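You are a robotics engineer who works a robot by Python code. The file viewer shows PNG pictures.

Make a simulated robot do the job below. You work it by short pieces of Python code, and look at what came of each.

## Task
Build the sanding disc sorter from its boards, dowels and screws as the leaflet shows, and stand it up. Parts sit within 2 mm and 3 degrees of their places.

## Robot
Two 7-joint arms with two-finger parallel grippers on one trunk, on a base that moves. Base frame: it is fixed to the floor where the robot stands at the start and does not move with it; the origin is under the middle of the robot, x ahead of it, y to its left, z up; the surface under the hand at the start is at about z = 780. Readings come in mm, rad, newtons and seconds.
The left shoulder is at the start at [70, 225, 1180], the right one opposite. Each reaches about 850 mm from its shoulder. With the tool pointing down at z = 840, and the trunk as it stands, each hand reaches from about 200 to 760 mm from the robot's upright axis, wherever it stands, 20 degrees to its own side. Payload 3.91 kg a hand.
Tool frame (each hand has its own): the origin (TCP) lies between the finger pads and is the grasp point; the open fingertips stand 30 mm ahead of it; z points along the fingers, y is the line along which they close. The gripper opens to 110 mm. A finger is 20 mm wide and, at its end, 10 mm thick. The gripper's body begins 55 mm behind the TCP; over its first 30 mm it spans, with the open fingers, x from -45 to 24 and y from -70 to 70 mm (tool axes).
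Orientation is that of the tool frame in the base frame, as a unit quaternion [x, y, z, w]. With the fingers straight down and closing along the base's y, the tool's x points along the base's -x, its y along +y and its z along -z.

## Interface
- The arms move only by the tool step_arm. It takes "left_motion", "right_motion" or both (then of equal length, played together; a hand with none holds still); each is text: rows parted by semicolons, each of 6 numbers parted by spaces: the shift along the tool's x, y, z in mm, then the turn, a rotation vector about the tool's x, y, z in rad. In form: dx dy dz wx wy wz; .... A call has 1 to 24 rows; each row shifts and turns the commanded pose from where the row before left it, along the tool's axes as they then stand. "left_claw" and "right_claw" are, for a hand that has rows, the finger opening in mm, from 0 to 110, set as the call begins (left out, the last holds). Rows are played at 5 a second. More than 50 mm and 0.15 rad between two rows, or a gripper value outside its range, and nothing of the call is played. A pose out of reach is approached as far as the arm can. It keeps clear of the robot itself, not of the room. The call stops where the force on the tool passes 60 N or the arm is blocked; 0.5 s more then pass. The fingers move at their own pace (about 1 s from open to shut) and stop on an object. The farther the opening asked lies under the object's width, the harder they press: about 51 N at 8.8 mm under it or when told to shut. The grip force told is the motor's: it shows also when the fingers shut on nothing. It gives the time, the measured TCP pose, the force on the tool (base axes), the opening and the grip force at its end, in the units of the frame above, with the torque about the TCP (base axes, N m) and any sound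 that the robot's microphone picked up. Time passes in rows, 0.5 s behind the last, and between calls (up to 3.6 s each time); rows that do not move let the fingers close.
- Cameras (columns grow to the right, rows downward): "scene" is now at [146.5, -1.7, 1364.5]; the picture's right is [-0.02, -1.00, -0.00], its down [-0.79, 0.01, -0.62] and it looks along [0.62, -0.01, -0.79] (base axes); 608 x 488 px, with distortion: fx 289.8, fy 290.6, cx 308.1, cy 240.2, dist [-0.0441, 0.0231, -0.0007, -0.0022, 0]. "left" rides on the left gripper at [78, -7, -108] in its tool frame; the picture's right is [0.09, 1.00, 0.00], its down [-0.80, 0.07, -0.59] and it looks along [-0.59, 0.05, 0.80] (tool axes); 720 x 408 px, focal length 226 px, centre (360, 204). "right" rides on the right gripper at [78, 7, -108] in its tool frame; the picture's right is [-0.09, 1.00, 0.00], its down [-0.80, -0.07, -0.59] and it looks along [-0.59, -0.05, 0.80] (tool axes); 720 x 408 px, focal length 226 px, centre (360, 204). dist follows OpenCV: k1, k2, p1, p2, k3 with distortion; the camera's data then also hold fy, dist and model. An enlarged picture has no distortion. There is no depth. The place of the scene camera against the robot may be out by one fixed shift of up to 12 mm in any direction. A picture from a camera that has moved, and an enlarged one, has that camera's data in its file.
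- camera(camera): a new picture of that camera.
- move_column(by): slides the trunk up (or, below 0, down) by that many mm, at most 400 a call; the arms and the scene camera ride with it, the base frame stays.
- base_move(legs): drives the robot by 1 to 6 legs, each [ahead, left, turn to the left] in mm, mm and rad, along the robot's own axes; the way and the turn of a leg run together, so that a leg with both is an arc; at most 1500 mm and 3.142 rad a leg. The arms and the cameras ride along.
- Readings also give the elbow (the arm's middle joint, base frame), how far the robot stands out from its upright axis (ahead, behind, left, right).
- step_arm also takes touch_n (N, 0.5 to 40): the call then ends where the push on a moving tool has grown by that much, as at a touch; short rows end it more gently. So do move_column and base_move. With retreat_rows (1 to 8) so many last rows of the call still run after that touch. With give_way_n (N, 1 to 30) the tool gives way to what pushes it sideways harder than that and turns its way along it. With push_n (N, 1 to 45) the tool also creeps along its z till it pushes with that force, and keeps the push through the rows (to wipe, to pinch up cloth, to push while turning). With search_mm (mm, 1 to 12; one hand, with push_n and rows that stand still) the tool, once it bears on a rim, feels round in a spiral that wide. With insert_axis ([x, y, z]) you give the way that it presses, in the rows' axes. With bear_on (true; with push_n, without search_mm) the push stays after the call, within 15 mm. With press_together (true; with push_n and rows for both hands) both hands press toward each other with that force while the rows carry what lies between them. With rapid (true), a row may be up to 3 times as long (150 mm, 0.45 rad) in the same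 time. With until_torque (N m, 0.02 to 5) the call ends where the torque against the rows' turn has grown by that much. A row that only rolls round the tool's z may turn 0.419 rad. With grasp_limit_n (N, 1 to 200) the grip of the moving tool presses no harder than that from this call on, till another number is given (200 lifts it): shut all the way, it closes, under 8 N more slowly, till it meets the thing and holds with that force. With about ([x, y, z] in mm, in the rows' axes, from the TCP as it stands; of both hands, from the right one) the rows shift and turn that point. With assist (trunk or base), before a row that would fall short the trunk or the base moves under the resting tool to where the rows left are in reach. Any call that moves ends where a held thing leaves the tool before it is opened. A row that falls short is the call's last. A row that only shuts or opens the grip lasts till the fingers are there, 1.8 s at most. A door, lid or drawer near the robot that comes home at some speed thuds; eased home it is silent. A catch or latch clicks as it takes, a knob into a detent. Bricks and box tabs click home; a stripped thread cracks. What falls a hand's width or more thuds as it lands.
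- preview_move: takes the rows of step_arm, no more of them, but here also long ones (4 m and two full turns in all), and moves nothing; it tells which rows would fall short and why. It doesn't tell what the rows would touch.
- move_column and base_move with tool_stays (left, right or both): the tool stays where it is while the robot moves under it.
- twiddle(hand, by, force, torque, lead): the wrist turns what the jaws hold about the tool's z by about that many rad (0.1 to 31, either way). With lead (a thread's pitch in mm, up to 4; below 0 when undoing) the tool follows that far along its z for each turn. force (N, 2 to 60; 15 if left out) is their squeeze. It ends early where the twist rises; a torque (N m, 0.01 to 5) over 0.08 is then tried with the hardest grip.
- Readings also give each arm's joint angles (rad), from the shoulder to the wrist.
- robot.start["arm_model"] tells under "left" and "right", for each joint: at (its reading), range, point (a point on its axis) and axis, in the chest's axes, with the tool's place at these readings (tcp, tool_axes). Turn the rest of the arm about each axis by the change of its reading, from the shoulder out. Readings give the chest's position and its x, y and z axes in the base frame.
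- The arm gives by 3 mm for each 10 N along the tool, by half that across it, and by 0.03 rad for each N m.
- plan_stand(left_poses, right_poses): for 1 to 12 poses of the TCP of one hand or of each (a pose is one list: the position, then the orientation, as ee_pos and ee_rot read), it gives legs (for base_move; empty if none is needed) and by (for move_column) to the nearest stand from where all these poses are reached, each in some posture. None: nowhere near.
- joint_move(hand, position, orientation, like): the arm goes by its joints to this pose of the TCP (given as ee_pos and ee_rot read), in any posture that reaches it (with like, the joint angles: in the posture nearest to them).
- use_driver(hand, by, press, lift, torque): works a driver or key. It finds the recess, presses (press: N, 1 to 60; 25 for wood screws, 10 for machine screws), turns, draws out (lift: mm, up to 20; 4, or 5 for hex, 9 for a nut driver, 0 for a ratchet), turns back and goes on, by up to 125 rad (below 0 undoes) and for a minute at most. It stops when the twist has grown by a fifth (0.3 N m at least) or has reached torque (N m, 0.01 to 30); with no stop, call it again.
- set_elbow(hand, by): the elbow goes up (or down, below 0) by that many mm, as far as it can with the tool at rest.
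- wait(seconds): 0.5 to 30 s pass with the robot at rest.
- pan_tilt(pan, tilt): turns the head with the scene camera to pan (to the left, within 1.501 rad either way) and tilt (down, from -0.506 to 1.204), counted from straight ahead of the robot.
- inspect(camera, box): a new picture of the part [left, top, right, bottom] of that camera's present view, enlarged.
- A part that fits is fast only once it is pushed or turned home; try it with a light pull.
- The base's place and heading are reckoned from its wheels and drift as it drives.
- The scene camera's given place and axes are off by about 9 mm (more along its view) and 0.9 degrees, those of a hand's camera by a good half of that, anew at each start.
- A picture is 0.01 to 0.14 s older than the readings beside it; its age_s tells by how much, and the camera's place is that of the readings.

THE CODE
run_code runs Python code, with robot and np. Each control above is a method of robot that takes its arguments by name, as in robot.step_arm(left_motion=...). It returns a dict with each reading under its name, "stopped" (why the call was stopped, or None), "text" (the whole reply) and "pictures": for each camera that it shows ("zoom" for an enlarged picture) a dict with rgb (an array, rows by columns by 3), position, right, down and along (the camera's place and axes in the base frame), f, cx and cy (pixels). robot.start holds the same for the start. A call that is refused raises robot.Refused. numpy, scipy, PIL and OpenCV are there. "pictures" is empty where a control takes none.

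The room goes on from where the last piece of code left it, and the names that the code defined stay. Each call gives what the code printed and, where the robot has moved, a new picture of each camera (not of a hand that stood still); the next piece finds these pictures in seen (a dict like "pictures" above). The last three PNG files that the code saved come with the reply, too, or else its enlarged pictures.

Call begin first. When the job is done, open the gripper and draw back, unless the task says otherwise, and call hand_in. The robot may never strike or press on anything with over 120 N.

Request:
begin()

```text
The code runs in /workdir/runs/start0.
t: 0.0
left_ee_pos: [565.8, 209.6, 1065.9]
left_ee_rot: [0.0, 1.0, 0.0, 0.0]
left_contact_force: [0.7, -0.3, 0.4]
left_moment: [0.0, -0.01, 0.01]
left_finger_gap: 110.2
left_finger_force: 0.1
left_joint angles: [2.203, 0.464, -2.147, 1.333, -1.461, 0.597, 2.309]
left_elbow: [301.8, 342.4, 1332.2]
right_ee_pos: [404.0, -183.3, 1042.6]
right_ee_rot: [0.0, 1.0, 0.0, -0.001]
right_contact_force: [-0.7, -0.1, 0.1]
right_moment: [0.0, -0.03, 0.0]
right_finger_gap: 109.9
right_finger_force: 0.1
right_joint angles: [2.279, 0.81, -1.948, 2.11, -1.463, 0.482, 2.808]
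right_elbow: [242.3, -428.7, 1314.6]
trunk travel left (down, up): [-675.0, 265.0]
robot x, y, heading: [1.0, 1.5, 0.002]
stands out: [618.0, 265.0, 425.0, 502.0]
chest position: [6.1, 0.5, 1180.4]
chest axes: [[1.0, 0.0, -0.0043], [0.0, 1.0, 0.0002], [0.0043, -0.0002, 1.0]]
head pan, tilt: [-0.016, 0.902]
at 0 s; pictures: scene, right, left
```

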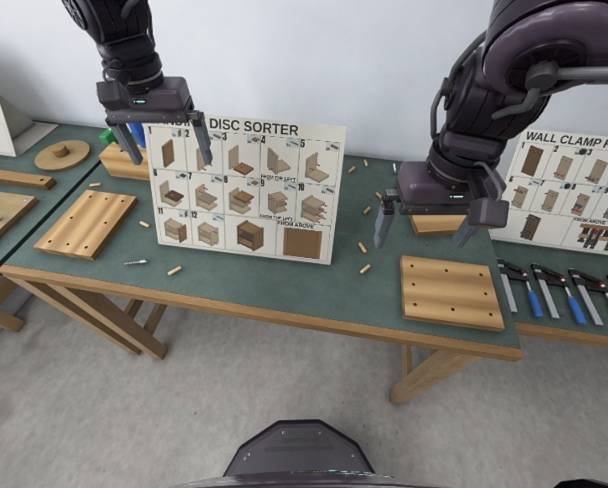

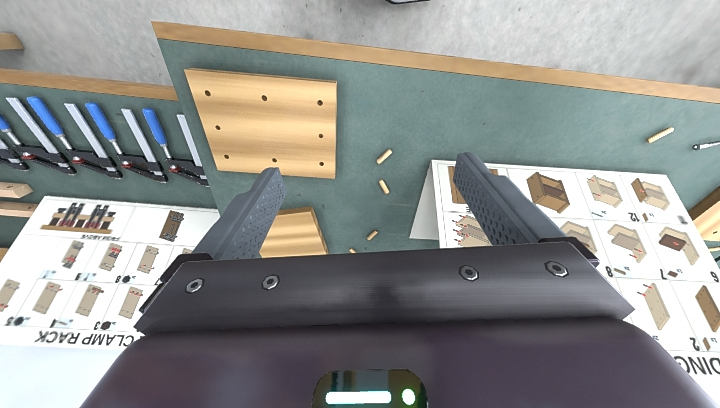

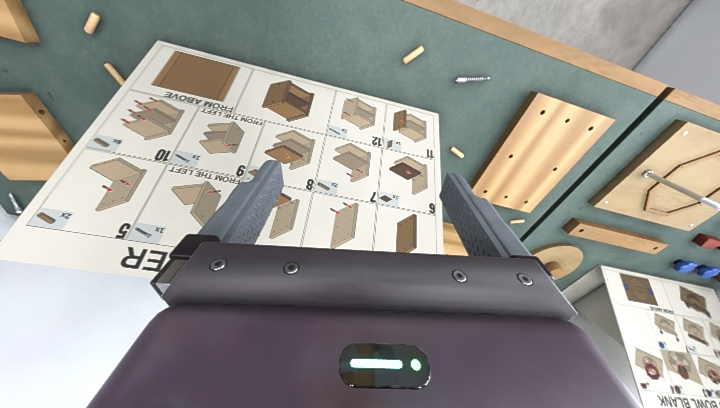

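```python
from PIL import Image
import json
print(robot.start.keys())
print(robot.start["arm_model"])
def save(p,name):
    Image.fromarray(np.asarray(p['rgb']).astype('uint8')).save(name)
r=robot.inspect(camera="scene",box=[140,110,355,275])
print(r['text'])
print({k:(v if k!='rgb' else v.shape) for k,v in r['pictures']['zoom'].items()})
print({k:(v if k!='rgb' else v.shape) for k,v in robot.start['pictures']['scene'].items()})
```

```text
dict_keys(['stopped', 'text', 't', 'left_ee_pos', 'left_ee_rot', 'left_contact_force', 'left_moment', 'left_finger_gap', 'left_finger_force', 'left_joint angles', 'left_elbow', 'right_ee_pos', 'right_ee_rot', 'right_contact_force', 'right_moment', 'right_finger_gap', 'right_finger_force', 'right_joint angles', 'right_elbow', 'trunk travel left (down, up)', 'robot x, y, heading', 'stands out', 'chest position', 'chest axes', 'head pan, tilt', 'pictures', 'arm_model'])
{'left': {'at': [2.20191, 0.46391, -2.14588, 1.33378, -1.46136, 0.59673, 2.30994], 'range': [[-1.15192, 2.96706], [-0.40143, 2.56563], [-2.56563, 2.56563], [0.03491, 2.51327], [-1.46608, 1.46608], [-2.00713, 2.00713], [-3.00197, 3.00197]], 'point': [[65.0, 155.2, 0.4], [65.0, 225.2, 0.4], [129.7, 265.5, 48.2], [293.4, 344.5, 155.3], [525.8, 178.8, 142.7], [554.7, 209.9, 80.8], [555.1, 209.9, 25.8]], 'axis': [[0.0, -1.0, 0.0002], [-0.5934, 0.0002, 0.8049], [-0.7198, -0.4476, -0.5306], [0.3021, 0.4863, -0.8199], [-0.5529, -0.6113, -0.5662], [-0.7389, 0.6738, -0.0059], [-0.0079, 0.0002, 1.0]], 'slides': [False, False, False, False, False, False, False], 'tcp': [556.2, 209.9, -109.2], 'tool_axes': [[-1.0, 0.0002, -0.0079], [0.0002, 1.0, -0.0002], [0.0079, -0.0002, -1.0]]}, 'right': {'at': [2.2794, 0.80913, -1.94814, 2.11098, -1.46206, 0.48223, 2.80754], 'range': [[-1.15192,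 2.96706], [-0.40143, 2.56563], [-2.56563, 2.56563], [0.03491, 2.51327], [-1.46608, 1.46608], [-2.00713, 2.00713], [-3.00197, 3.00197]], 'point': [[65.0, -154.8, 0.5], [65.0, -224.8, 0.5], [111.9, -289.9, 41.1], [236.6, -429.0, 139.2], [360.0, -172.0, 121.8], [393.4, -183.4, 55.6], [393.8, -183.5, 0.6]], 'axis': [[0.0, -1.0, 0.0002], [0.654, -0.0001, -0.7565], [0.5221, -0.7236, 0.4515], [-0.4062, 0.2545, 0.8776], [0.8334, -0.2906, 0.47], [0.3284, 0.9445, 0.0017], [0.0072, -0.0007, -1.0]], 'slides': [False, False, False, False, False, False, False], 'tcp': [394.7, -183.6, -134.4], 'tool_axes': [[-1.0, 0.0006, -0.0072], [0.0006, 1.0, -0.0007], [0.0072, -0.0007, -1.0]]}}
2.79 times; it has an f, cx and cy of its own
{'position': array([ 146.5,   -1.7, 1364.5]), 'right': array([-1.560e-02, -9.999e-01, -1.000e-04]), 'down': array([-0.7879,  0.0124, -0.6157]), 'along': array([ 0.6157, -0.0095, -0.788 ]), 'f': 809.8, 'cx': 475.2, 'cy': 377.8, 'age_s': 0.042, 'rgb': (486, 608, 3)}
{'position': array([ 146.5,   -1.7, 1364.5]), 'right': array([-1.560e-02, -9.999e-01, -1.000e-04]), 'down': array([-0.7879,  0.0124, -0.6157]), 'along': array([ 0.6157, -0.0095, -0.788 ]), 'f': 289.8, 'cx': 308.1, 'cy': 240.2, 'fy': 290.6, 'dist': array([-0.0441,  0.0231, -0.0007, -0.0022,  0.    ]), 'model': 'radial', 'age_s': 0.042, 'rgb': (488, 608, 3)}
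at 0 s; pictures: 002_zoom.png
```

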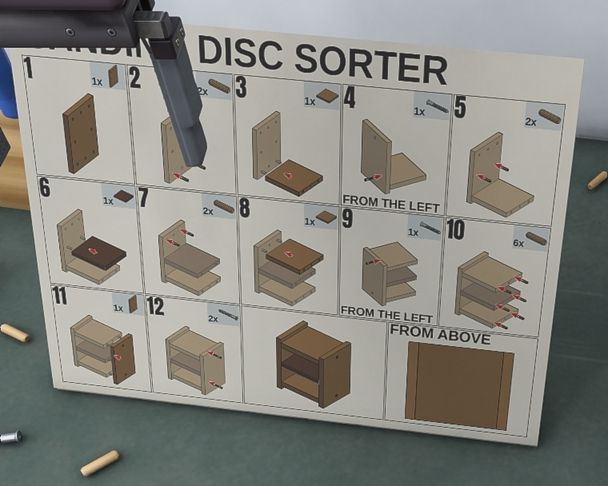

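```python
import cv2, time
from scipy.spatial.transform import Rotation as Rot
np.set_printoptions(precision=3,suppress=True,linewidth=160)
S={'last':robot.start}
def upd(r):
    if 'left_ee_pos' in r: S['last']=r
    return r
def pose(h):
    r=S['last']
    return np.array(r[h+'_ee_pos'],float), Rot.from_quat(r[h+'_ee_rot']).as_matrix()
def rows_to(p0,R0,p1,R1,step=45,astep=0.13,n=None):
    rv=Rot.from_matrix(R0.T@R1).as_rotvec()
    if n is None:
        n=int(max(1,np.ceil(np.linalg.norm(p1-p0)/step),np.ceil(np.linalg.norm(rv)/astep)))
    rows=[];R=R0.copy()
    for i in range(n):
        d=R.T@((p1-p0)/n)
        rows.append(list(d)+list(rv/n))
        R=R@Rot.from_rotvec(rv/n).as_matrix()
    return rows
def fmt(rows): return '; '.join(' '.join('%.5f'%v for v in r) for r in rows)
def brief(r,h=None):
    for hh in ([h] if h else ['left','right']):
        R=Rot.from_quat(r[hh+'_ee_rot']).as_matrix()
        print(hh,'p',np.array(r[hh+'_ee_pos']),'z',R[:,2],'y',R[:,1],'F',r[hh+'_contact_force'],'M',r[hh+'_moment'],'gap',r[hh+'_finger_gap'],r[hh+'_finger_force'])
    if r.get('stopped'): print('STOPPED',r['stopped'])
r=robot.preview_move(left_motion="0 100 -150 0 0 0")
print(r['text'])
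r=upd(robot.step_arm(left_motion=fmt([[30,30,-25,0,0,0]]*5),right_motion=fmt([[5,-35,-25,0,0,0]]*5)))
print(r['text'])
```

```text
left hand would fall short: row 1 (row 1: joint 3, 5 at its end (1 is at the shoulder); short by 63.0 mm and 0.0 rad; the last pose is in reach with the trunk moved by 50.0 mm; with assist the robot looks for a place from which the rows are in reach)
t: 2.1
left_ee_pos: [459.4, 314.3, 1152.7]
left_ee_rot: [0.0, 1.0, 0.0, 0.002]
left_contact_force: [-0.4, -0.6, 0.2]
left_moment: [-0.01, -0.03, 0.03]
left_finger_gap: 110.2
left_finger_force: 0.0
left_joint angles: [2.78, 0.677, -2.557, 1.703, -1.464, 0.808, 2.183]
left_elbow: [170.7, 404.6, 1398.8]
left hand out of reach, approached as far as the arm can: row 4 (row 4: joint 3, 5 at its end (1 is at the shoulder); short by 26.0 mm and 0.0 rad)
right_ee_pos: [384.8, -297.6, 1125.9]
right_ee_rot: [0.0, 1.0, 0.0, -0.002]
right_contact_force: [0.7, 0.0, 0.2]
right_moment: [0.01, -0.03, 0.0]
right_finger_gap: 109.9
right_finger_force: 0.1
right_joint angles: [2.964, 0.853, -2.562, 2.059, -1.463, 0.763, 2.386]
right_elbow: [124.8, -441.5, 1379.9]
right hand out of reach, approached as far as the arm can: row 4 (row 4: joint 1, 3, 5 at its end (1 is at the shoulder); short by 30.0 mm and 0.0 rad)
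left joints allow a turn about the tool's z of: [5.061, -0.698]
right joints allow a turn about the tool's z of: [0.524, -5.236]
trunk travel left (down, up): [-675.0, 265.0]
robot x, y, heading: [1.0, 1.5, 0.002]
stands out: [511.0, 265.0, 485.0, 525.0]
chest position: [4.5, -0.1, 1179.7]
chest axes: [[1.0, 0.0, -0.0033], [0.0, 1.0, 0.0], [0.0033, 0.0, 1.0]]
head pan, tilt: [-0.016, 0.902]
at 2 s; pictures: scene, right, left
```

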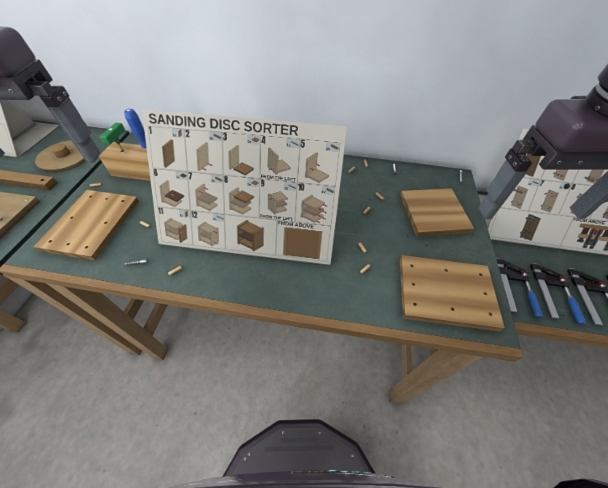

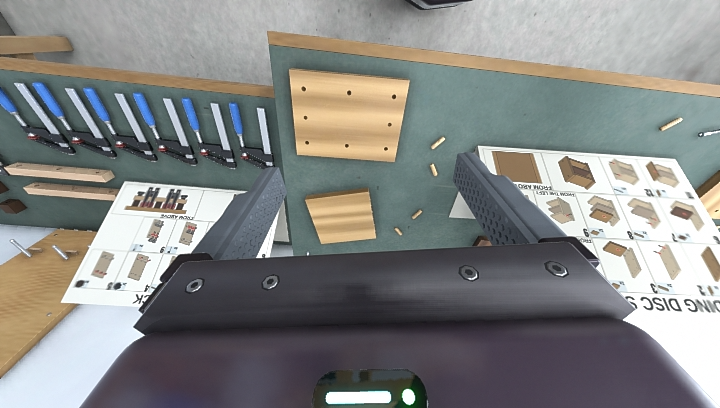

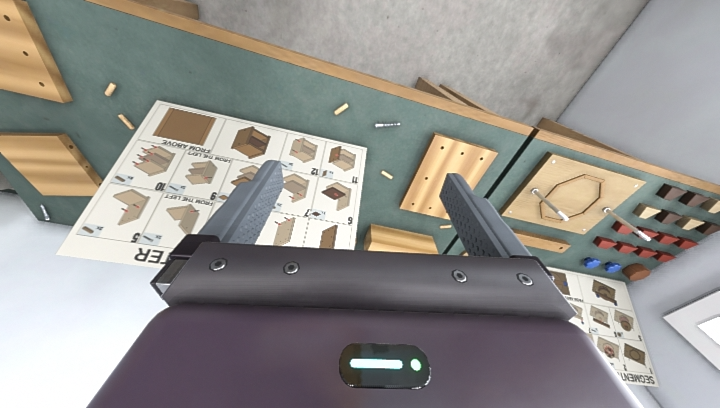

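```python
def zoom(cam,box,name=None):
    r=robot.inspect(camera=cam,box=[int(v) for v in box]); p=r['pictures']['zoom']
    if name: save(p,name)
    return p
def montage(ps,name,cols=2):
    ims=[np.asarray(p['rgb'] if isinstance(p,dict) else p) for p in ps]
    H=max(i.shape[0] for i in ims);W=max(i.shape[1] for i in ims)
    rows=int(np.ceil(len(ims)/cols))
    M=np.zeros((H*rows,W*cols,3),'uint8')
    for k,i in enumerate(ims):
        M[(k//cols)*H:(k//cols)*H+i.shape[0],(k%cols)*W:(k%cols)*W+i.shape[1]]=i
    Image.fromarray(M).save(name)
a=zoom('scene',[140,118,235,194]);b=zoom('scene',[245,125,340,201]);c=zoom('scene',[145,180,240,256]);d=zoom('scene',[245,185,340,261])
e=zoom('scene',[195,120,290,196]);f=zoom('scene',[195,180,290,256])
montage([a,e,b,c,f,d],'m1.png',3)
```

```text
at 2 s; pictures: m1.png
```

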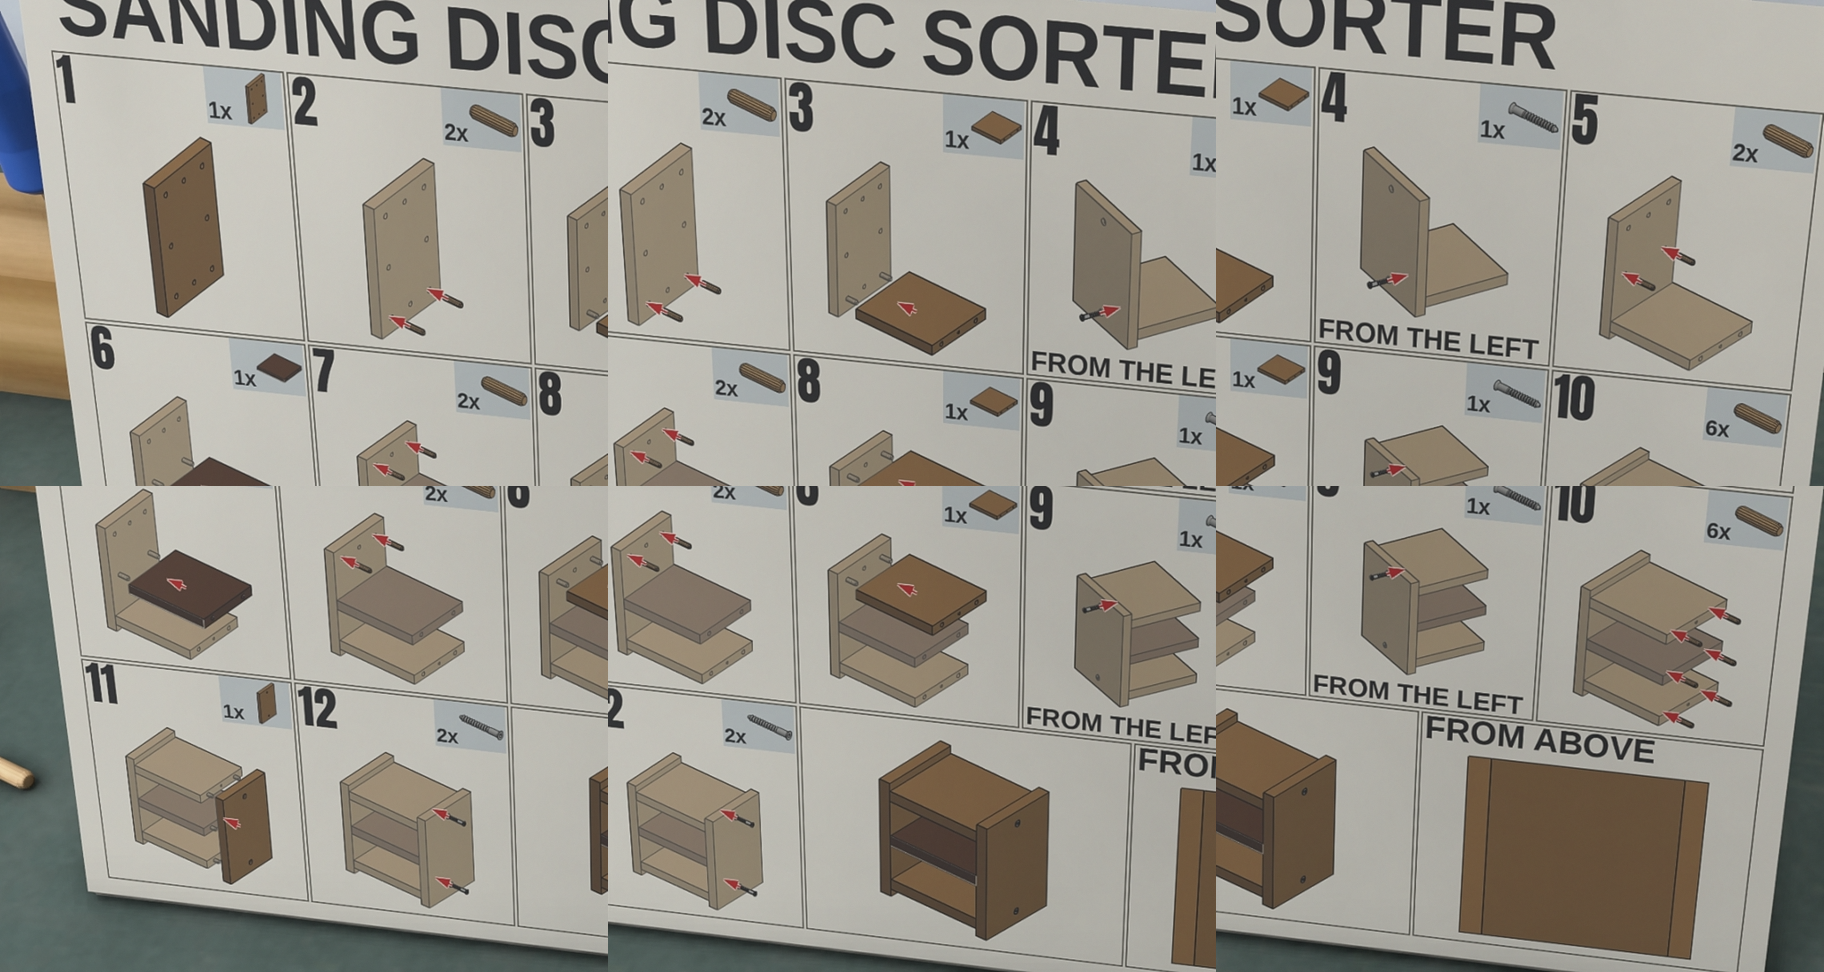

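```python
def ray(p,u,v):
    if 'dist' in p:
        K=np.array([[p['f'],0,p['cx']],[0,p.get('fy',p['f']),p['cy']],[0,0,1]])
        x,y=cv2.undistortPoints(np.array([[[u,v]]],float),K,np.array(p['dist']))[0,0]
    else:
        x,y=(u-p['cx'])/p['f'],(v-p['cy'])/p['f']
    d=np.array(p['along'])+x*np.array(p['right'])+y*np.array(p['down'])
    return np.array(p['position'],float),d/np.linalg.norm(d)
def onz(p,u,v,z):
    o,d=ray(p,u,v); return o+d*(z-o[2])/d[2]
def proj(p,X):
    X=np.atleast_2d(X)-np.array(p['position'])
    c=np.c_[X@p['right'],X@p['down'],X@p['along']]
    if 'dist' in p:
        K=np.array([[p['f'],0,p['cx']],[0,p.get('fy',p['f']),p['cy']],[0,0,1]])
        return cv2.projectPoints(c,np.zeros(3),np.zeros(3),K,np.array(p['dist']))[0][:,0]
    return np.c_[p['cx']+p['f']*c[:,0]/c[:,2],p['cy']+p['f']*c[:,1]/c[:,2]]
p=seen['scene']
for n,uv in dict(fl=(2,266),fr=(521,349),br=(474,166),bl=(92,127),leafL=(158,244),leafR=(331,265)).items(): print(n,onz(p,*uv,780))
a=zoom('scene',[20,100,200,290]);b=zoom('scene',[335,145,525,345])
montage([a,b],'m1.png',2)
```

```text
fl [534.54  734.923 780.   ]
fr [ 317.877 -434.842  780.   ]
br [ 901.577 -556.587  780.   ]
bl [1156.053  796.667  780.   ]
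leafL [596.604 375.059 780.   ]
leafR [526.694 -62.457 780.   ]
at 2 s; pictures: m1.png
```

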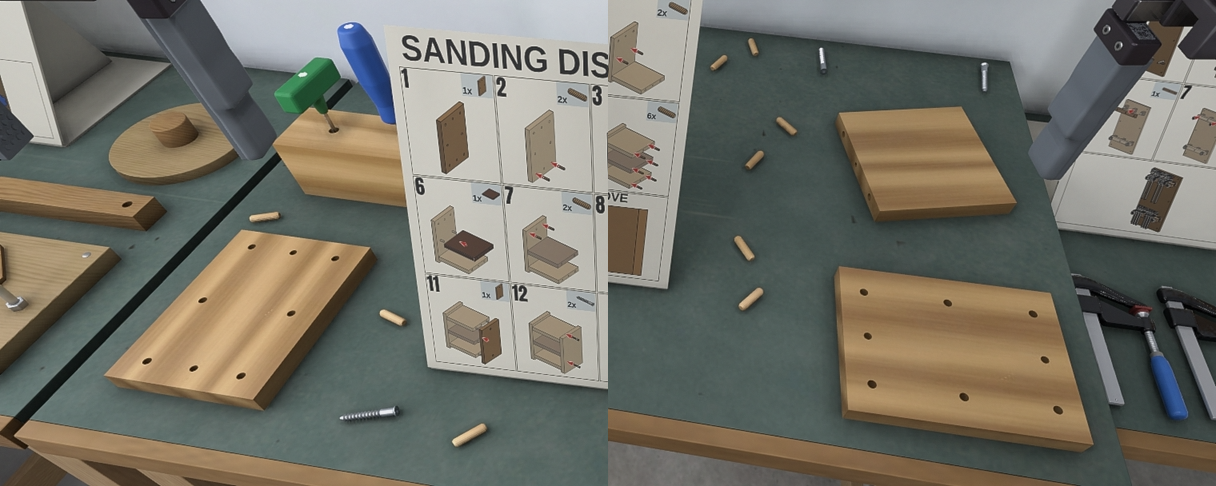

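```python
r=upd(robot.move_column(by=260)); print(r['text'])
r=upd(robot.base_move(legs=[[0,0,-0.183]])); print(r['text'])
```

```text
t: 5.9
left_ee_pos: [459.2, 314.5, 1411.2]
left_ee_rot: [0.0, 1.0, 0.0, 0.002]
left_contact_force: [0.0, 0.6, 0.4]
left_moment: [0.0, 0.01, -0.01]
left_finger_gap: 110.2
left_finger_force: 0.1
left_joint angles: [2.782, 0.679, -2.557, 1.707, -1.464, 0.81, 2.185]
left_elbow: [171.7, 406.1, 1657.4]
right_ee_pos: [384.7, -297.6, 1386.5]
right_ee_rot: [0.0, 1.0, 0.0, -0.001]
right_contact_force: [-0.7, 0.6, -0.8]
right_moment: [0.02, -0.01, 0.01]
right_finger_gap: 109.9
right_finger_force: 0.1
right_joint angles: [2.962, 0.855, -2.56, 2.061, -1.464, 0.761, 2.386]
right_elbow: [125.6, -445.4, 1638.3]
trunk travel left (down, up): [-935.0, 5.0]
robot x, y, heading: [1.0, 1.5, 0.002]
stands out: [511.0, 265.0, 485.0, 525.0]
chest position: [4.5, 0.0, 1439.2]
chest axes: [[1.0, 0.0, -0.0033], [0.0, 1.0, 0.0001], [0.0033, -0.0001, 1.0]]
head pan, tilt: [-0.016, 0.902]
t: 7.6
left_ee_pos: [510.2, 222.1, 1412.9]
left_ee_rot: [0.095, 0.995, 0.0, 0.002]
left_contact_force: [0.8, 0.5, -0.1]
left_moment: [0.01, 0.0, 0.0]
left_finger_gap: 110.2
left_finger_force: 0.0
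left_joint angles: [2.784, 0.677, -2.557, 1.705, -1.464, 0.81, 2.185]
left_elbow: [241.2, 367.5, 1657.7]
right_ee_pos: [324.0, -365.7, 1385.7]
right_ee_rot: [0.094, 0.996, -0.001, -0.001]
right_contact_force: [1.0, -0.1, 0.0]
right_moment: [-0.02, 0.02, 0.02]
right_finger_gap: 109.9
right_finger_force: 0.1
right_joint angles: [2.962, 0.855, -2.56, 2.061, -1.466, 0.763, 2.386]
right_elbow: [36.8, -459.7, 1640.1]
trunk travel left (down, up): [-935.0, 5.0]
robot x, y, heading: [1.0, -0.9, -0.188]
stands out: [511.0, 265.0, 484.0, 526.0]
chest position: [4.4, -1.6, 1438.8]
chest axes: [[0.9824, -0.1866, -0.0032], [0.1866, 0.9824, 0.0008], [0.003, -0.0014, 1.0]]
head pan, tilt: [-0.016, 0.902]
at 8 s; pictures: scene, right, left
```

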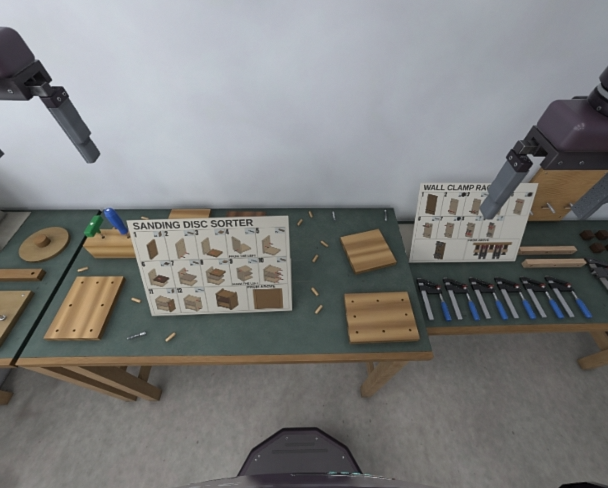

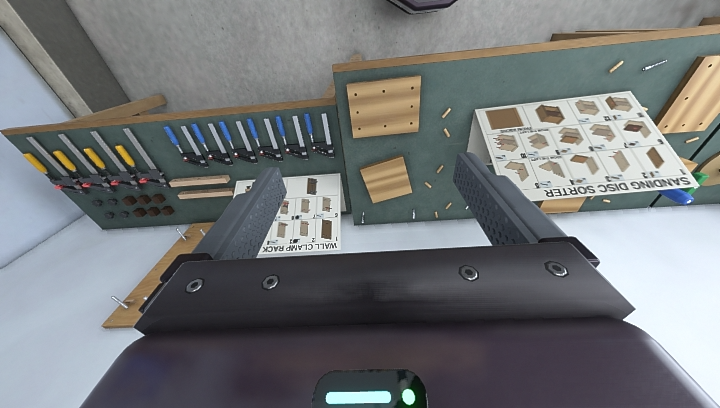

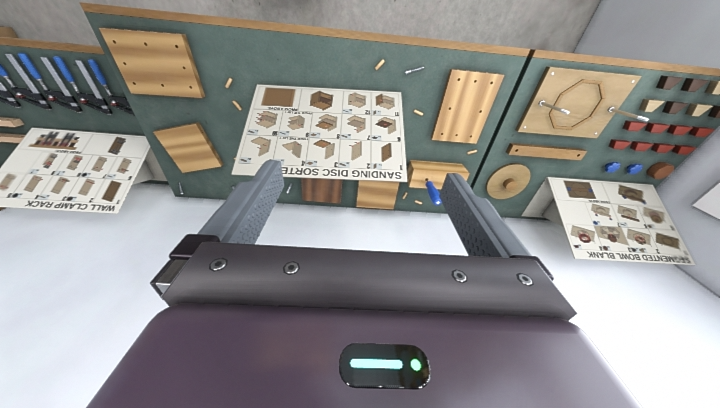

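```python
TH=-0.187
RB=Rot.from_euler('z',TH).as_matrix()   # bench->base
def B(u,v,z): return RB@np.array([u,v,z],float)
def toB(p): return RB.T@np.array(p,float)
def Rtool(z,y):
    "tool orientation from z and y directions given in the bench frame"
    z=np.array(z,float);z/=np.linalg.norm(z);y=np.array(y,float);y-=z*(y@z);y/=np.linalg.norm(y)
    return RB@np.c_[np.cross(y,z),y,z]
def Rdown(yaw=0,pitch=0):
    "fingers down; yaw about vertical from the bench frame; pitch>0 swings the fingers forward"
    R=np.diag([-1.,1,-1])
    return RB@Rot.from_euler('z',yaw).as_matrix()@Rot.from_euler('y',-pitch).as_matrix()@R
def show(h=None,r=None):
    r=r or S['last']
    for hh in ([h] if h else ['left','right']):
        R=RB.T@Rot.from_quat(r[hh+'_ee_rot']).as_matrix()
        print(hh,'p',toB(r[hh+'_ee_pos']).round(1),'z',R[:,2],'y',R[:,1],'F',toB(r[hh+'_contact_force']).round(1),'M',toB(r[hh+'_moment']).round(2),'gap',r[hh+'_finger_gap'],r[hh+'_finger_force'])
STD=('t:','left_','right_','trunk travel','robot x','stands out','chest','head pan','left joints allow','right joints allow')
def extra(r):
    for l in r['text'].split('\n'):
        if not l.startswith(STD) and l.strip(): print('  !!',l)
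def move(h,p=None,R=None,claw=None,step=45,astep=0.13,n=None,tail=0,quiet=False,**kw):
    p0,R0=pose(h)
    p=p0 if p is None else np.array(p,float); R=R0 if R is None else R
    rows=rows_to(p0,R0,p,R,step,astep,n)+[[0]*6]*tail
    for i in range(0,len(rows),24):
        a={h+'_motion':fmt(rows[i:i+24])}
        if claw is not None: a[h+'_claw']=claw
        r=upd(robot.step_arm(**a,**kw)); extra(r)
        if r['stopped']: break
    if not quiet: show(h)
    return r
def prev(h,p,R):
    p0,R0=pose(h)
    rows=rows_to(p0,R0,np.array(p,float),R,n=8)
    return robot.preview_move(**{h+'_motion':fmt(rows)})['text']
show()
p=seen['scene']
for n,uv in dict(fl=(18,359),fr=(432,352),br=(393,208),bl=(95,209),leafL=(140,316),leafR=(293,311)).items(): print(n,toB(onz(p,*uv,780)))
print(prev('left',B(720,250,1330),Rdown(0,0.3)))
```

```text
left p [ 460.   313.1 1412.9] z [ 0.004  0.    -1.   ] y [0.003 1.    0.   ] F [ 0.7  0.6 -0.1] M [0.01 0.   0.  ] gap 110.2 0.0
right p [ 386.3 -299.1 1385.7] z [-0.002 -0.002 -1.   ] y [ 0.001  1.    -0.002] F [1.  0.1 0. ] M [-0.02  0.02  0.02] gap 109.9 0.1
fl [393.203 815.285 780.   ]
fr [ 393.754 -363.073  780.   ]
br [ 967.464 -361.746  780.   ]
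bl [983.692 857.974 780.   ]
leafL [517.597 513.199 780.   ]
leafR [528.619  38.638 780.   ]
every row is in reach
at 8 s; pictures: scene
```

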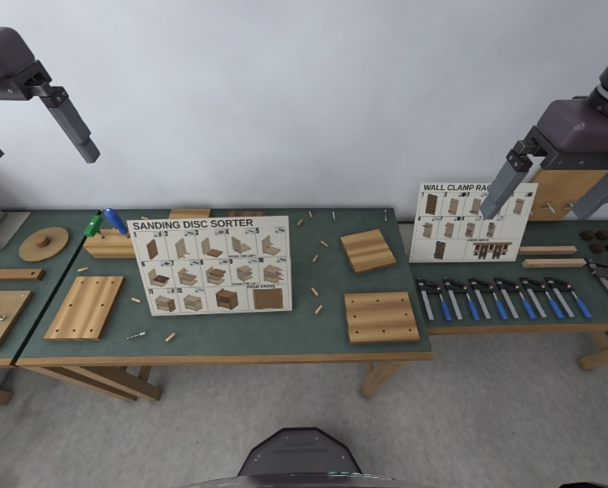

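```python
r=move('left',B(730,280,1330),Rdown(0,0.3))
PL1=r['pictures']['left']; print({k:v for k,v in PL1.items() if k!='rgb'})
a=zoom('left',[180,40,540,244],'z1.png')
```

```text
left p [ 732.3  283.6 1330.2] z [ 0.292 -0.005 -0.956] y [ 0.002  1.    -0.004] F [0.3 0.6 0. ] M [-0.02 -0.02  0.  ] gap 110.2 0.2
Traceback (most recent call last):
  File "code7", line 3, in <module>
    PL1=r['pictures']['left']; print({k:v for k,v in PL1.items() if k!='rgb'})
        ~~~~~~~~~~~~~^^^^^^^^
KeyError: 'left'
at 10 s; pictures: scene, left
```

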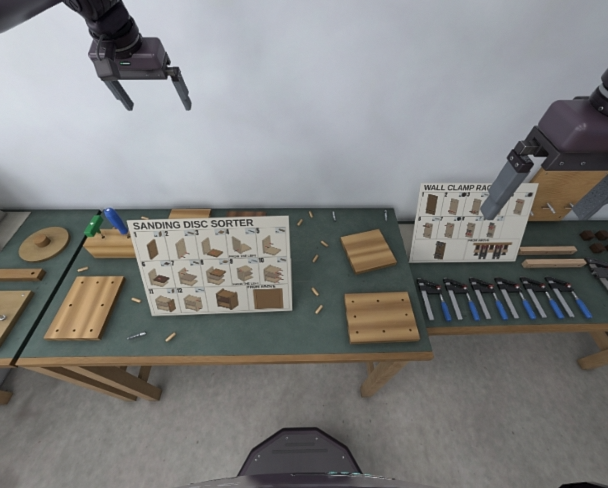

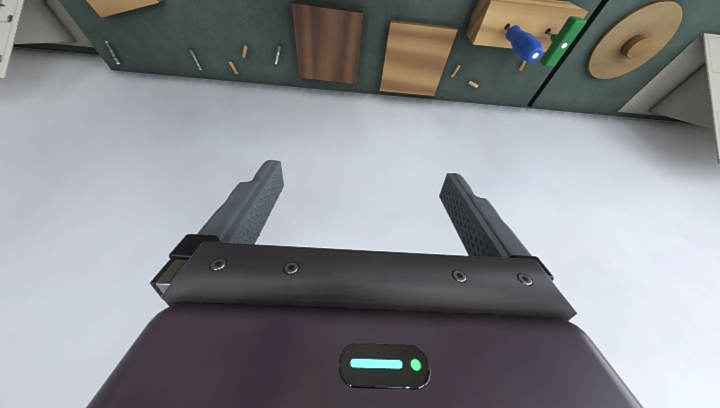

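```python
def cam(c): return robot.camera(camera=c)['pictures'][c]
print(prev('left',B(720,280,1250),Rdown(0,-0.2)))
r=move('left',B(720,280,1250),Rdown(0,-0.2))
PL1=cam('left'); print({k:v for k,v in PL1.items() if k!='rgb'})
```

```text
left hand would fall short: row 1, 2, 3, 4, 5, 6, 7, 8 (row 1: joint 3 at its end (1 is at the shoulder); short by 4.0 mm and 0.017 rad; no clear posture reaches the last pose from here; it does with the base 200.0 mm ahead and 0.0 to the left; it does with the tool turned by [0.297, -0.436, -0.07] rad about the base axes; with assist the robot looks for a place from which the rows are in reach)
  !! left hand out of reach, approached as far as the arm can: row 1 (row 1: joint 3 at its end (1 is at the shoulder); short by 14.0 mm and 0.087 rad)
left p [ 733.3  281.3 1324.3] z [ 0.259  0.001 -0.966] y [-0.007  1.    -0.001] F [ 0.7 -0.1  0.3] M [0.02 0.01 0.03] gap 110.2 0.1
{'position': array([ 669. ,  151.4, 1409.2]), 'right': array([ 0.094,  0.995, -0.022]), 'down': array([ 0.624, -0.042,  0.78 ]), 'along': array([ 0.776, -0.087, -0.625]), 'f': 226.1, 'cx': 360.0, 'cy': 204.0, 'age_s': 0.042}
at 11 s; pictures: scene, left
```

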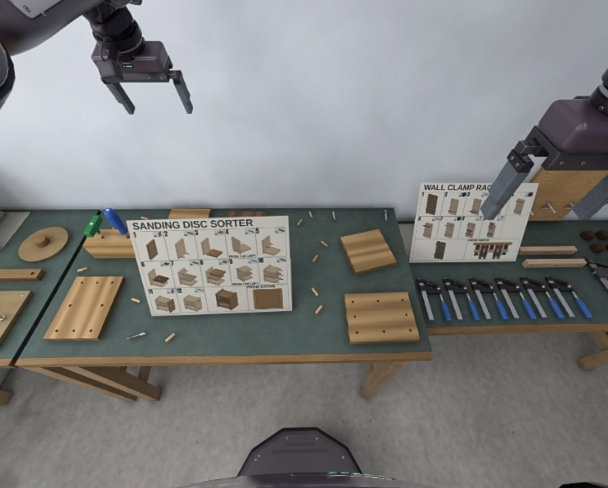

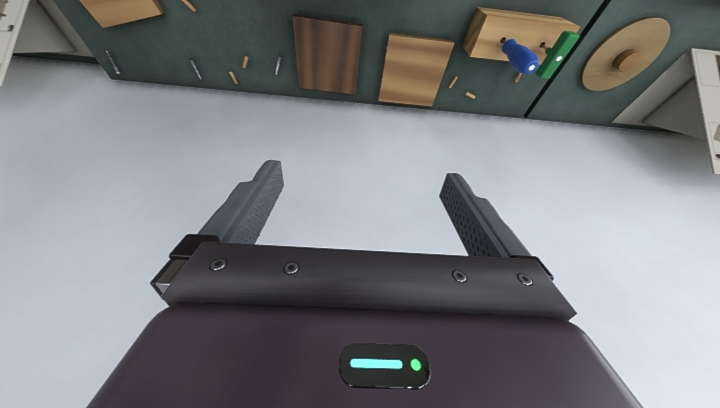

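```python
from scipy.optimize import least_squares
AM=robot.start['arm_model']
def fk_chest(h,q,pts=False):
    m=AM[h]; R=np.eye(3); t=np.zeros(3); P=[]
    for i in range(7):
        a=np.array(m['axis'][i]);a=a/np.linalg.norm(a); pt=np.array(m['point'][i])
        P.append(R@pt+t)
        Ri=Rot.from_rotvec(a*(q[i]-m['at'][i])).as_matrix()
        t=t+R@(pt-Ri@pt); R=R@Ri
    p=R@np.array(m['tcp'])+t; Rt=R@np.array(m['tool_axes']).T
    return (p,Rt,np.array(P)) if pts else (p,Rt)
def chest(r=None):
    r=r or S['last']; return np.array(r['chest position']),np.array(r['chest axes']).T
def fk(h,q,ch=None):
    c,Rc=ch or chest(); p,R=fk_chest(h,q); return c+Rc@p,Rc@R
for h in ['left','right']:
    p,R=fk(h,S['last'][h+'_joint angles']); p0,R0=pose(h); print(p-p0,Rot.from_matrix(R.T@R0).as_rotvec(), S['last'][h+'_joint angles'])
    print(fk_chest(h,np.zeros(7),True))
print(toB(onz(seen['scene'],297,428,300)))
a=zoom('left',[260,0,460,113]);b=zoom('left',[430,0,630,113]);c=zoom('left',[80,0,280,113])
montage([a,b,c],'m1.png',2)
```

```text
[-5.941  0.858  2.949] [-0.001  0.003 -0.001] [1.934, 0.129, -2.534, 0.433, -1.161, 0.888, 2.028]
(array([  68.727,  225.208, -849.667]), array([[-1.   , -0.   ,  0.004],
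       [-0.   ,  1.   ,  0.   ],
       [-0.004,  0.   , -1.   ]]), array([[  65.   ,  155.2  ,    0.4  ],
       [  65.011,  225.2  ,    0.378],
       [  65.476,  225.218,  -89.593],
       [  86.381,  225.144, -299.527],
       [  67.508,  225.166, -584.604],
       [  67.88 ,  225.2  , -659.663],
       [  68.126,  225.171, -714.664]]))
[-5.079  1.601  3.231] [ 0.001  0.004 -0.001] [2.969, 0.857, -2.559, 2.065, -1.47, 0.764, 2.386]
(array([  68.622, -225.079, -849.383]), array([[-1.   , -0.   ,  0.004],
       [-0.   ,  1.   , -0.   ],
       [-0.004, -0.   , -1.   ]]), array([[  65.   , -154.8  ,    0.5  ],
       [  64.989, -224.8  ,    0.523],
       [  65.407, -224.865,  -89.398],
       [  86.378, -224.941, -299.357],
       [  67.612, -225.005, -584.361],
       [  67.898, -225.104, -659.38 ],
       [  68.111, -225.055, -714.381]]))
[257.464  38.659 300.   ]
at 11 s; pictures: m1.png
```

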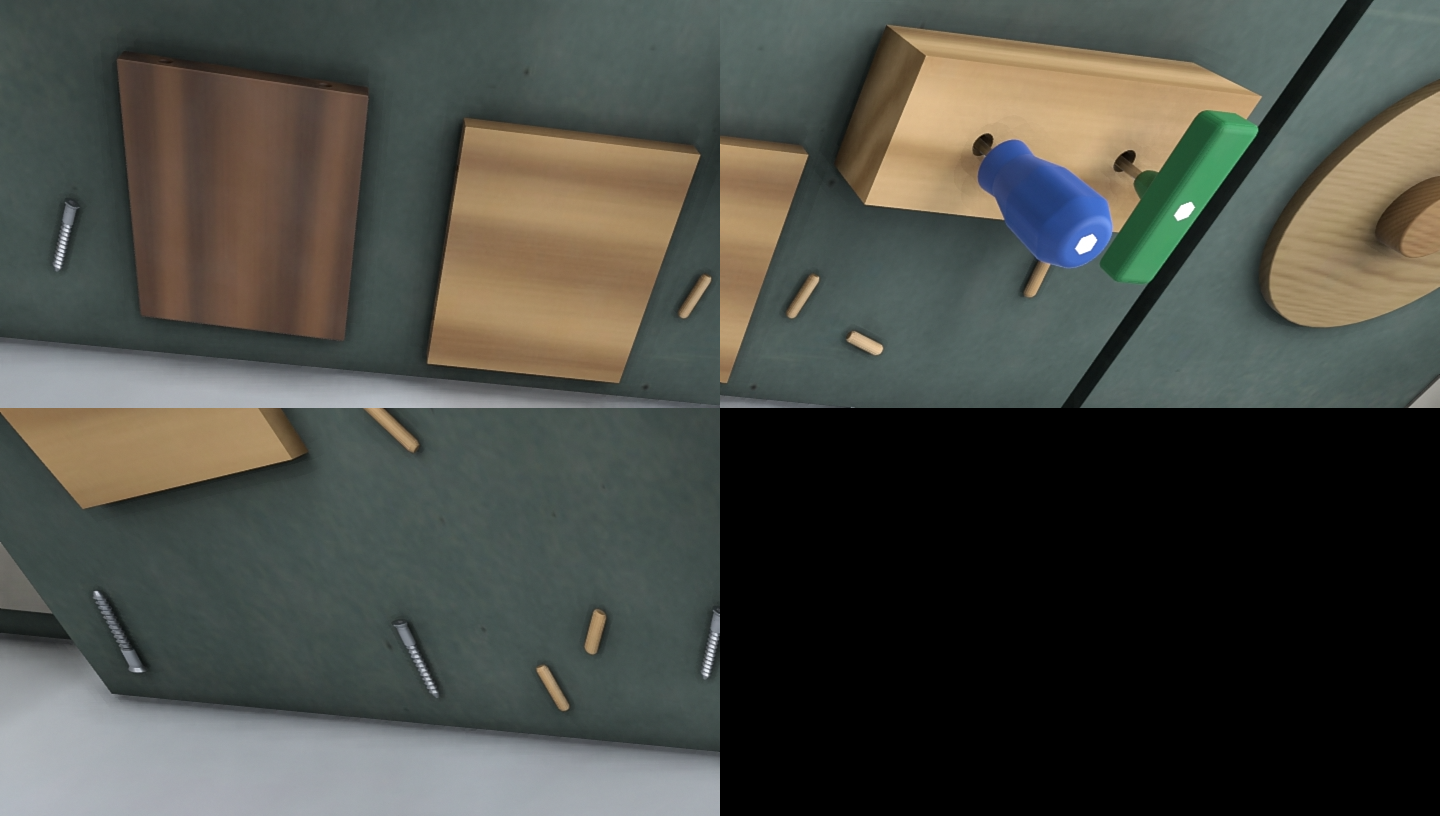

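```python
def bz(p,u,v,z): return toB(onz(p,u,v,z)).round(1)
for n,(p,pts,z) in dict(dark=(a,[(118,58),(367,96),(345,340),(141,316)],798),light2=(a,[(465,127),(699,155),(619,382),(428,363)],798),
   screw=(a,[(70,202),(58,271)],784),dw=(b,[(84,296),(146,343),(316,283)],784),sc=(c,[(97,184),(137,263),(402,214),(437,288),(553,280),(595,224)],784),blockbot=(b,[(169,25),(473,62),(117,165)],780),corner=(c,[(112,285),(720,343)],780)).items():
    print(n,[bz(p,u,v,z) for u,v in pts])
a=zoom('scene',[335,280,435,360]);b=zoom('scene',[295,200,405,288]);c=zoom('scene',[35,260,145,348]);d=zoom('scene',[115,280,215,360]);e=zoom('scene',[270,250,370,330]);f=zoom('scene',[60,195,160,275])
montage([a,b,c,d,e,f],'m1.png',3)
```

```text
dark [array([769.1, 128.6, 798. ]), array([772.8, 277.3, 798. ]), array([921.3, 275.6, 798. ]), array([919.3, 124.8, 798. ])]
light2 [array([782.3, 339.4, 798. ]), array([782.2, 488.9, 798. ]), array([931.7, 489.3, 798. ]), array([932.2, 340.1, 798. ])]
screw [array([853.9,  81.9, 784. ]), array([899.8,  65. , 784. ])]
dw [array([869.7, 527.6, 784. ]), array([897.8, 588.1, 784. ]), array([844.3, 687.8, 784. ])]
sc [array([ 885.5, -339.8,  784. ]), array([ 936.7, -349.9,  784. ]), array([ 883.5, -139.1,  784. ]), array([ 932.3, -137. ,  784. ]), array([917.6, -48.6, 784. ]), array([876.4,  -6.4, 784. ])]
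blockbot [array([719.6, 516. , 780. ]), array([718.4, 704.2, 780. ]), array([790.1, 516.9, 780. ])]
corner [array([ 957.2, -384.5,  780. ]), array([954.2,  64.3, 780. ])]
at 11 s; pictures: m1.png
```

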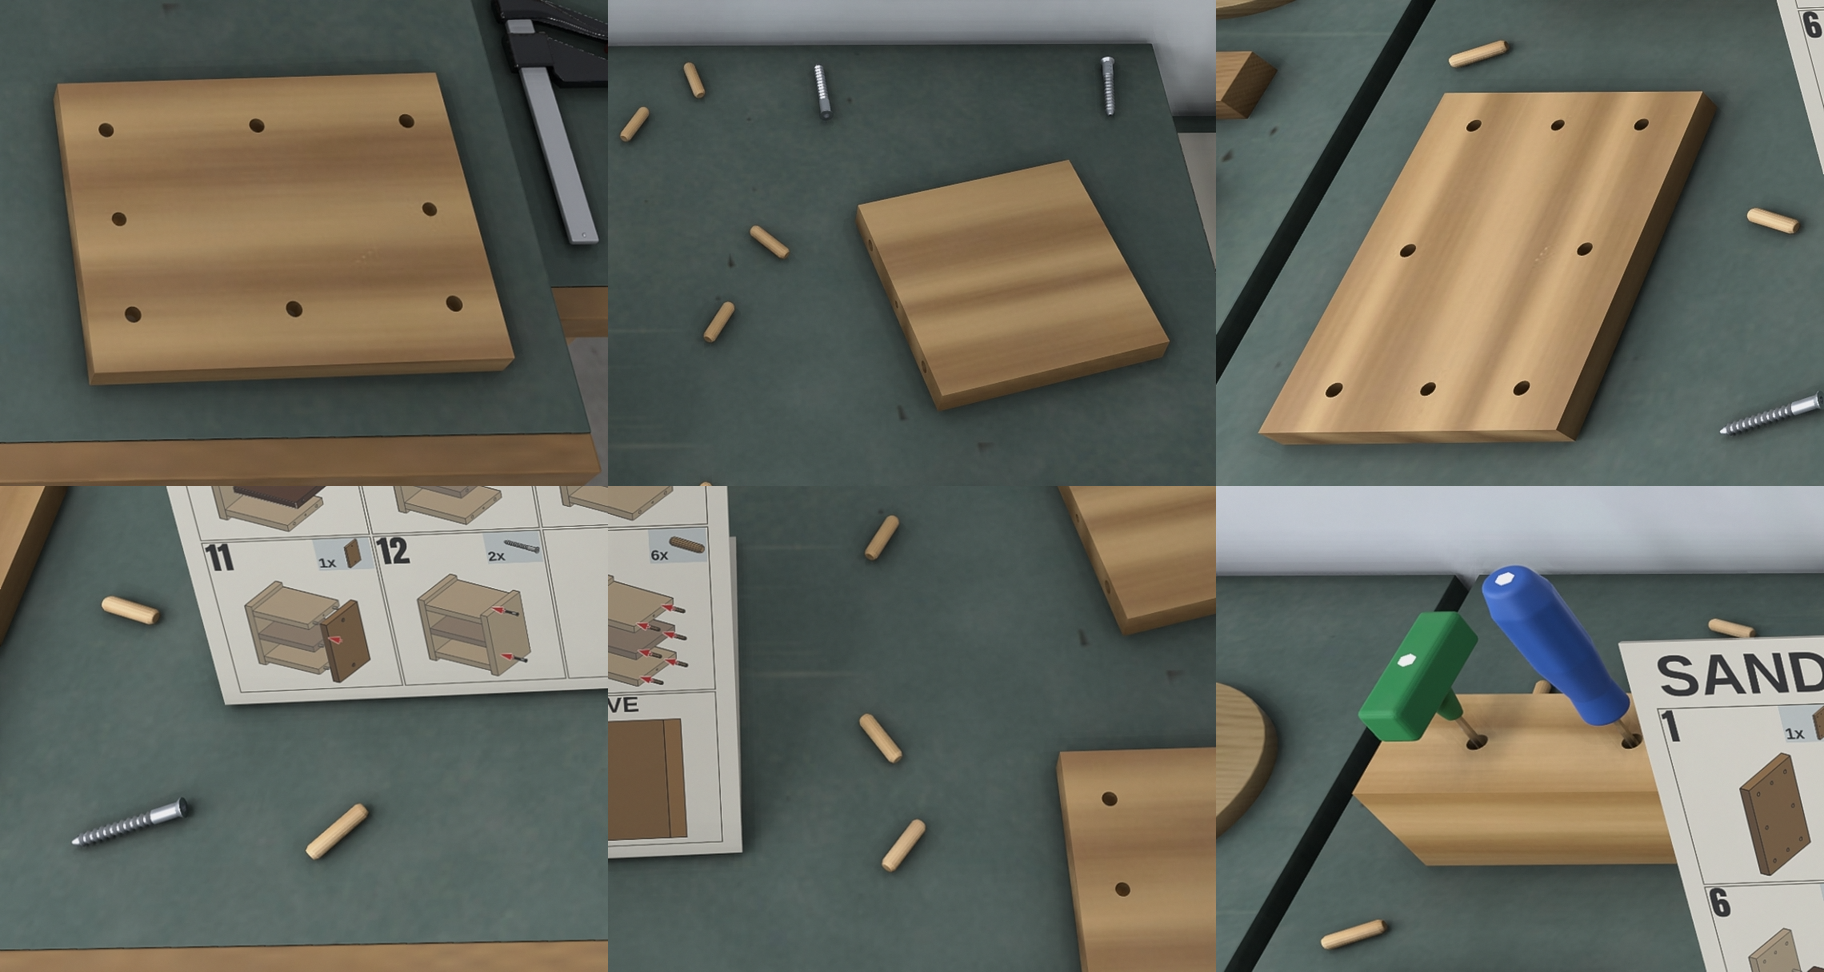

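```python
for n,(p,pts,z) in dict(sideR=(a,[(58,84),(436,72),(514,358),(93,373)],798),holesR=(a,[(106,130),(257,125),(406,121),(119,219),(429,209),(133,314),(294,309),(454,303)],798),
   light1=(b,[(251,205),(461,160),(561,341),(331,395)],798),sideL=(c,[(229,93),(486,91),(341,430),(43,432)],798),holesL=(c,[(257,125),(341,125),(425,124),(192,250),(368,249),(118,390),(212,389),(305,388)],798),
   dw1=(b,[(86,80),(27,123),(161,241),(111,321)],784),dw2=(e,[(273,252),(295,359)],784),dw3=(d,[(130,124),(336,345)],784),dw4=(c,[(262,54)],784),sc=(d,[(72,357),(184,321)],784),
   block=(f,[(137,309),(210,378)],780)).items():
    print(n,[bz(p,u,v,z) for u,v in pts])
```

```text
sideR [array([ 575.4, -124.9,  798. ]), array([ 579.2, -327.2,  798. ]), array([ 426.6, -329.6,  798. ]), array([ 422.8, -127.2,  798. ])]
holesR [array([ 548.5, -147.5,  798. ]), array([ 550. , -226.7,  798. ]), array([ 551., -305.,  798.]), array([ 499.6, -148.6,  798. ]), array([ 502.3, -306. ,  798. ]), array([ 451. , -149.8,  798. ]), array([ 452.1, -228.5,  798. ]), array([ 453.8, -307.2,  798. ])]
light1 [array([ 805.3, -131.7,  798. ]), array([ 842. , -277.8,  798. ]), array([ 693.8, -315.4,  798. ]), array([ 657. , -167.7,  798. ])]
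sideL [array([651.8, 762.5, 798. ]), array([650.6, 606.1, 798. ]), array([443.3, 603.9, 798. ]), array([444.8, 761.1, 798. ])]
holesL [array([629.1, 734.9, 798. ]), array([628.3, 684.4, 798. ]), array([628.1, 634.1, 798. ]), array([548.1, 733.8, 798. ]), array([547. , 633.7, 798. ]), array([467. , 733.3, 798. ]), array([466.7, 683. , 798. ]), array([466.4, 633.2, 798. ])]
dw1 [array([933.5, -24.9, 784. ]), array([892.9,  17.6, 784. ]), array([786.9, -71.5, 784. ]), array([723.2, -36.3, 784. ])]
dw2 [array([592.8, -31.8, 784. ]), array([531.5, -41.2, 784. ])]
dw3 [array([570. , 541.4, 784. ]), array([449.3, 398.5, 784. ])]
dw4 [array([688.7, 768.3, 784. ])]
sc [array([445.5, 525.9, 784. ]), array([462.5, 477.1, 784. ])]
block [array([793.4, 819.6, 780. ]), array([740.8, 751.9, 780. ])]
at 11 s; pictures: none, as the robot has not moved
```

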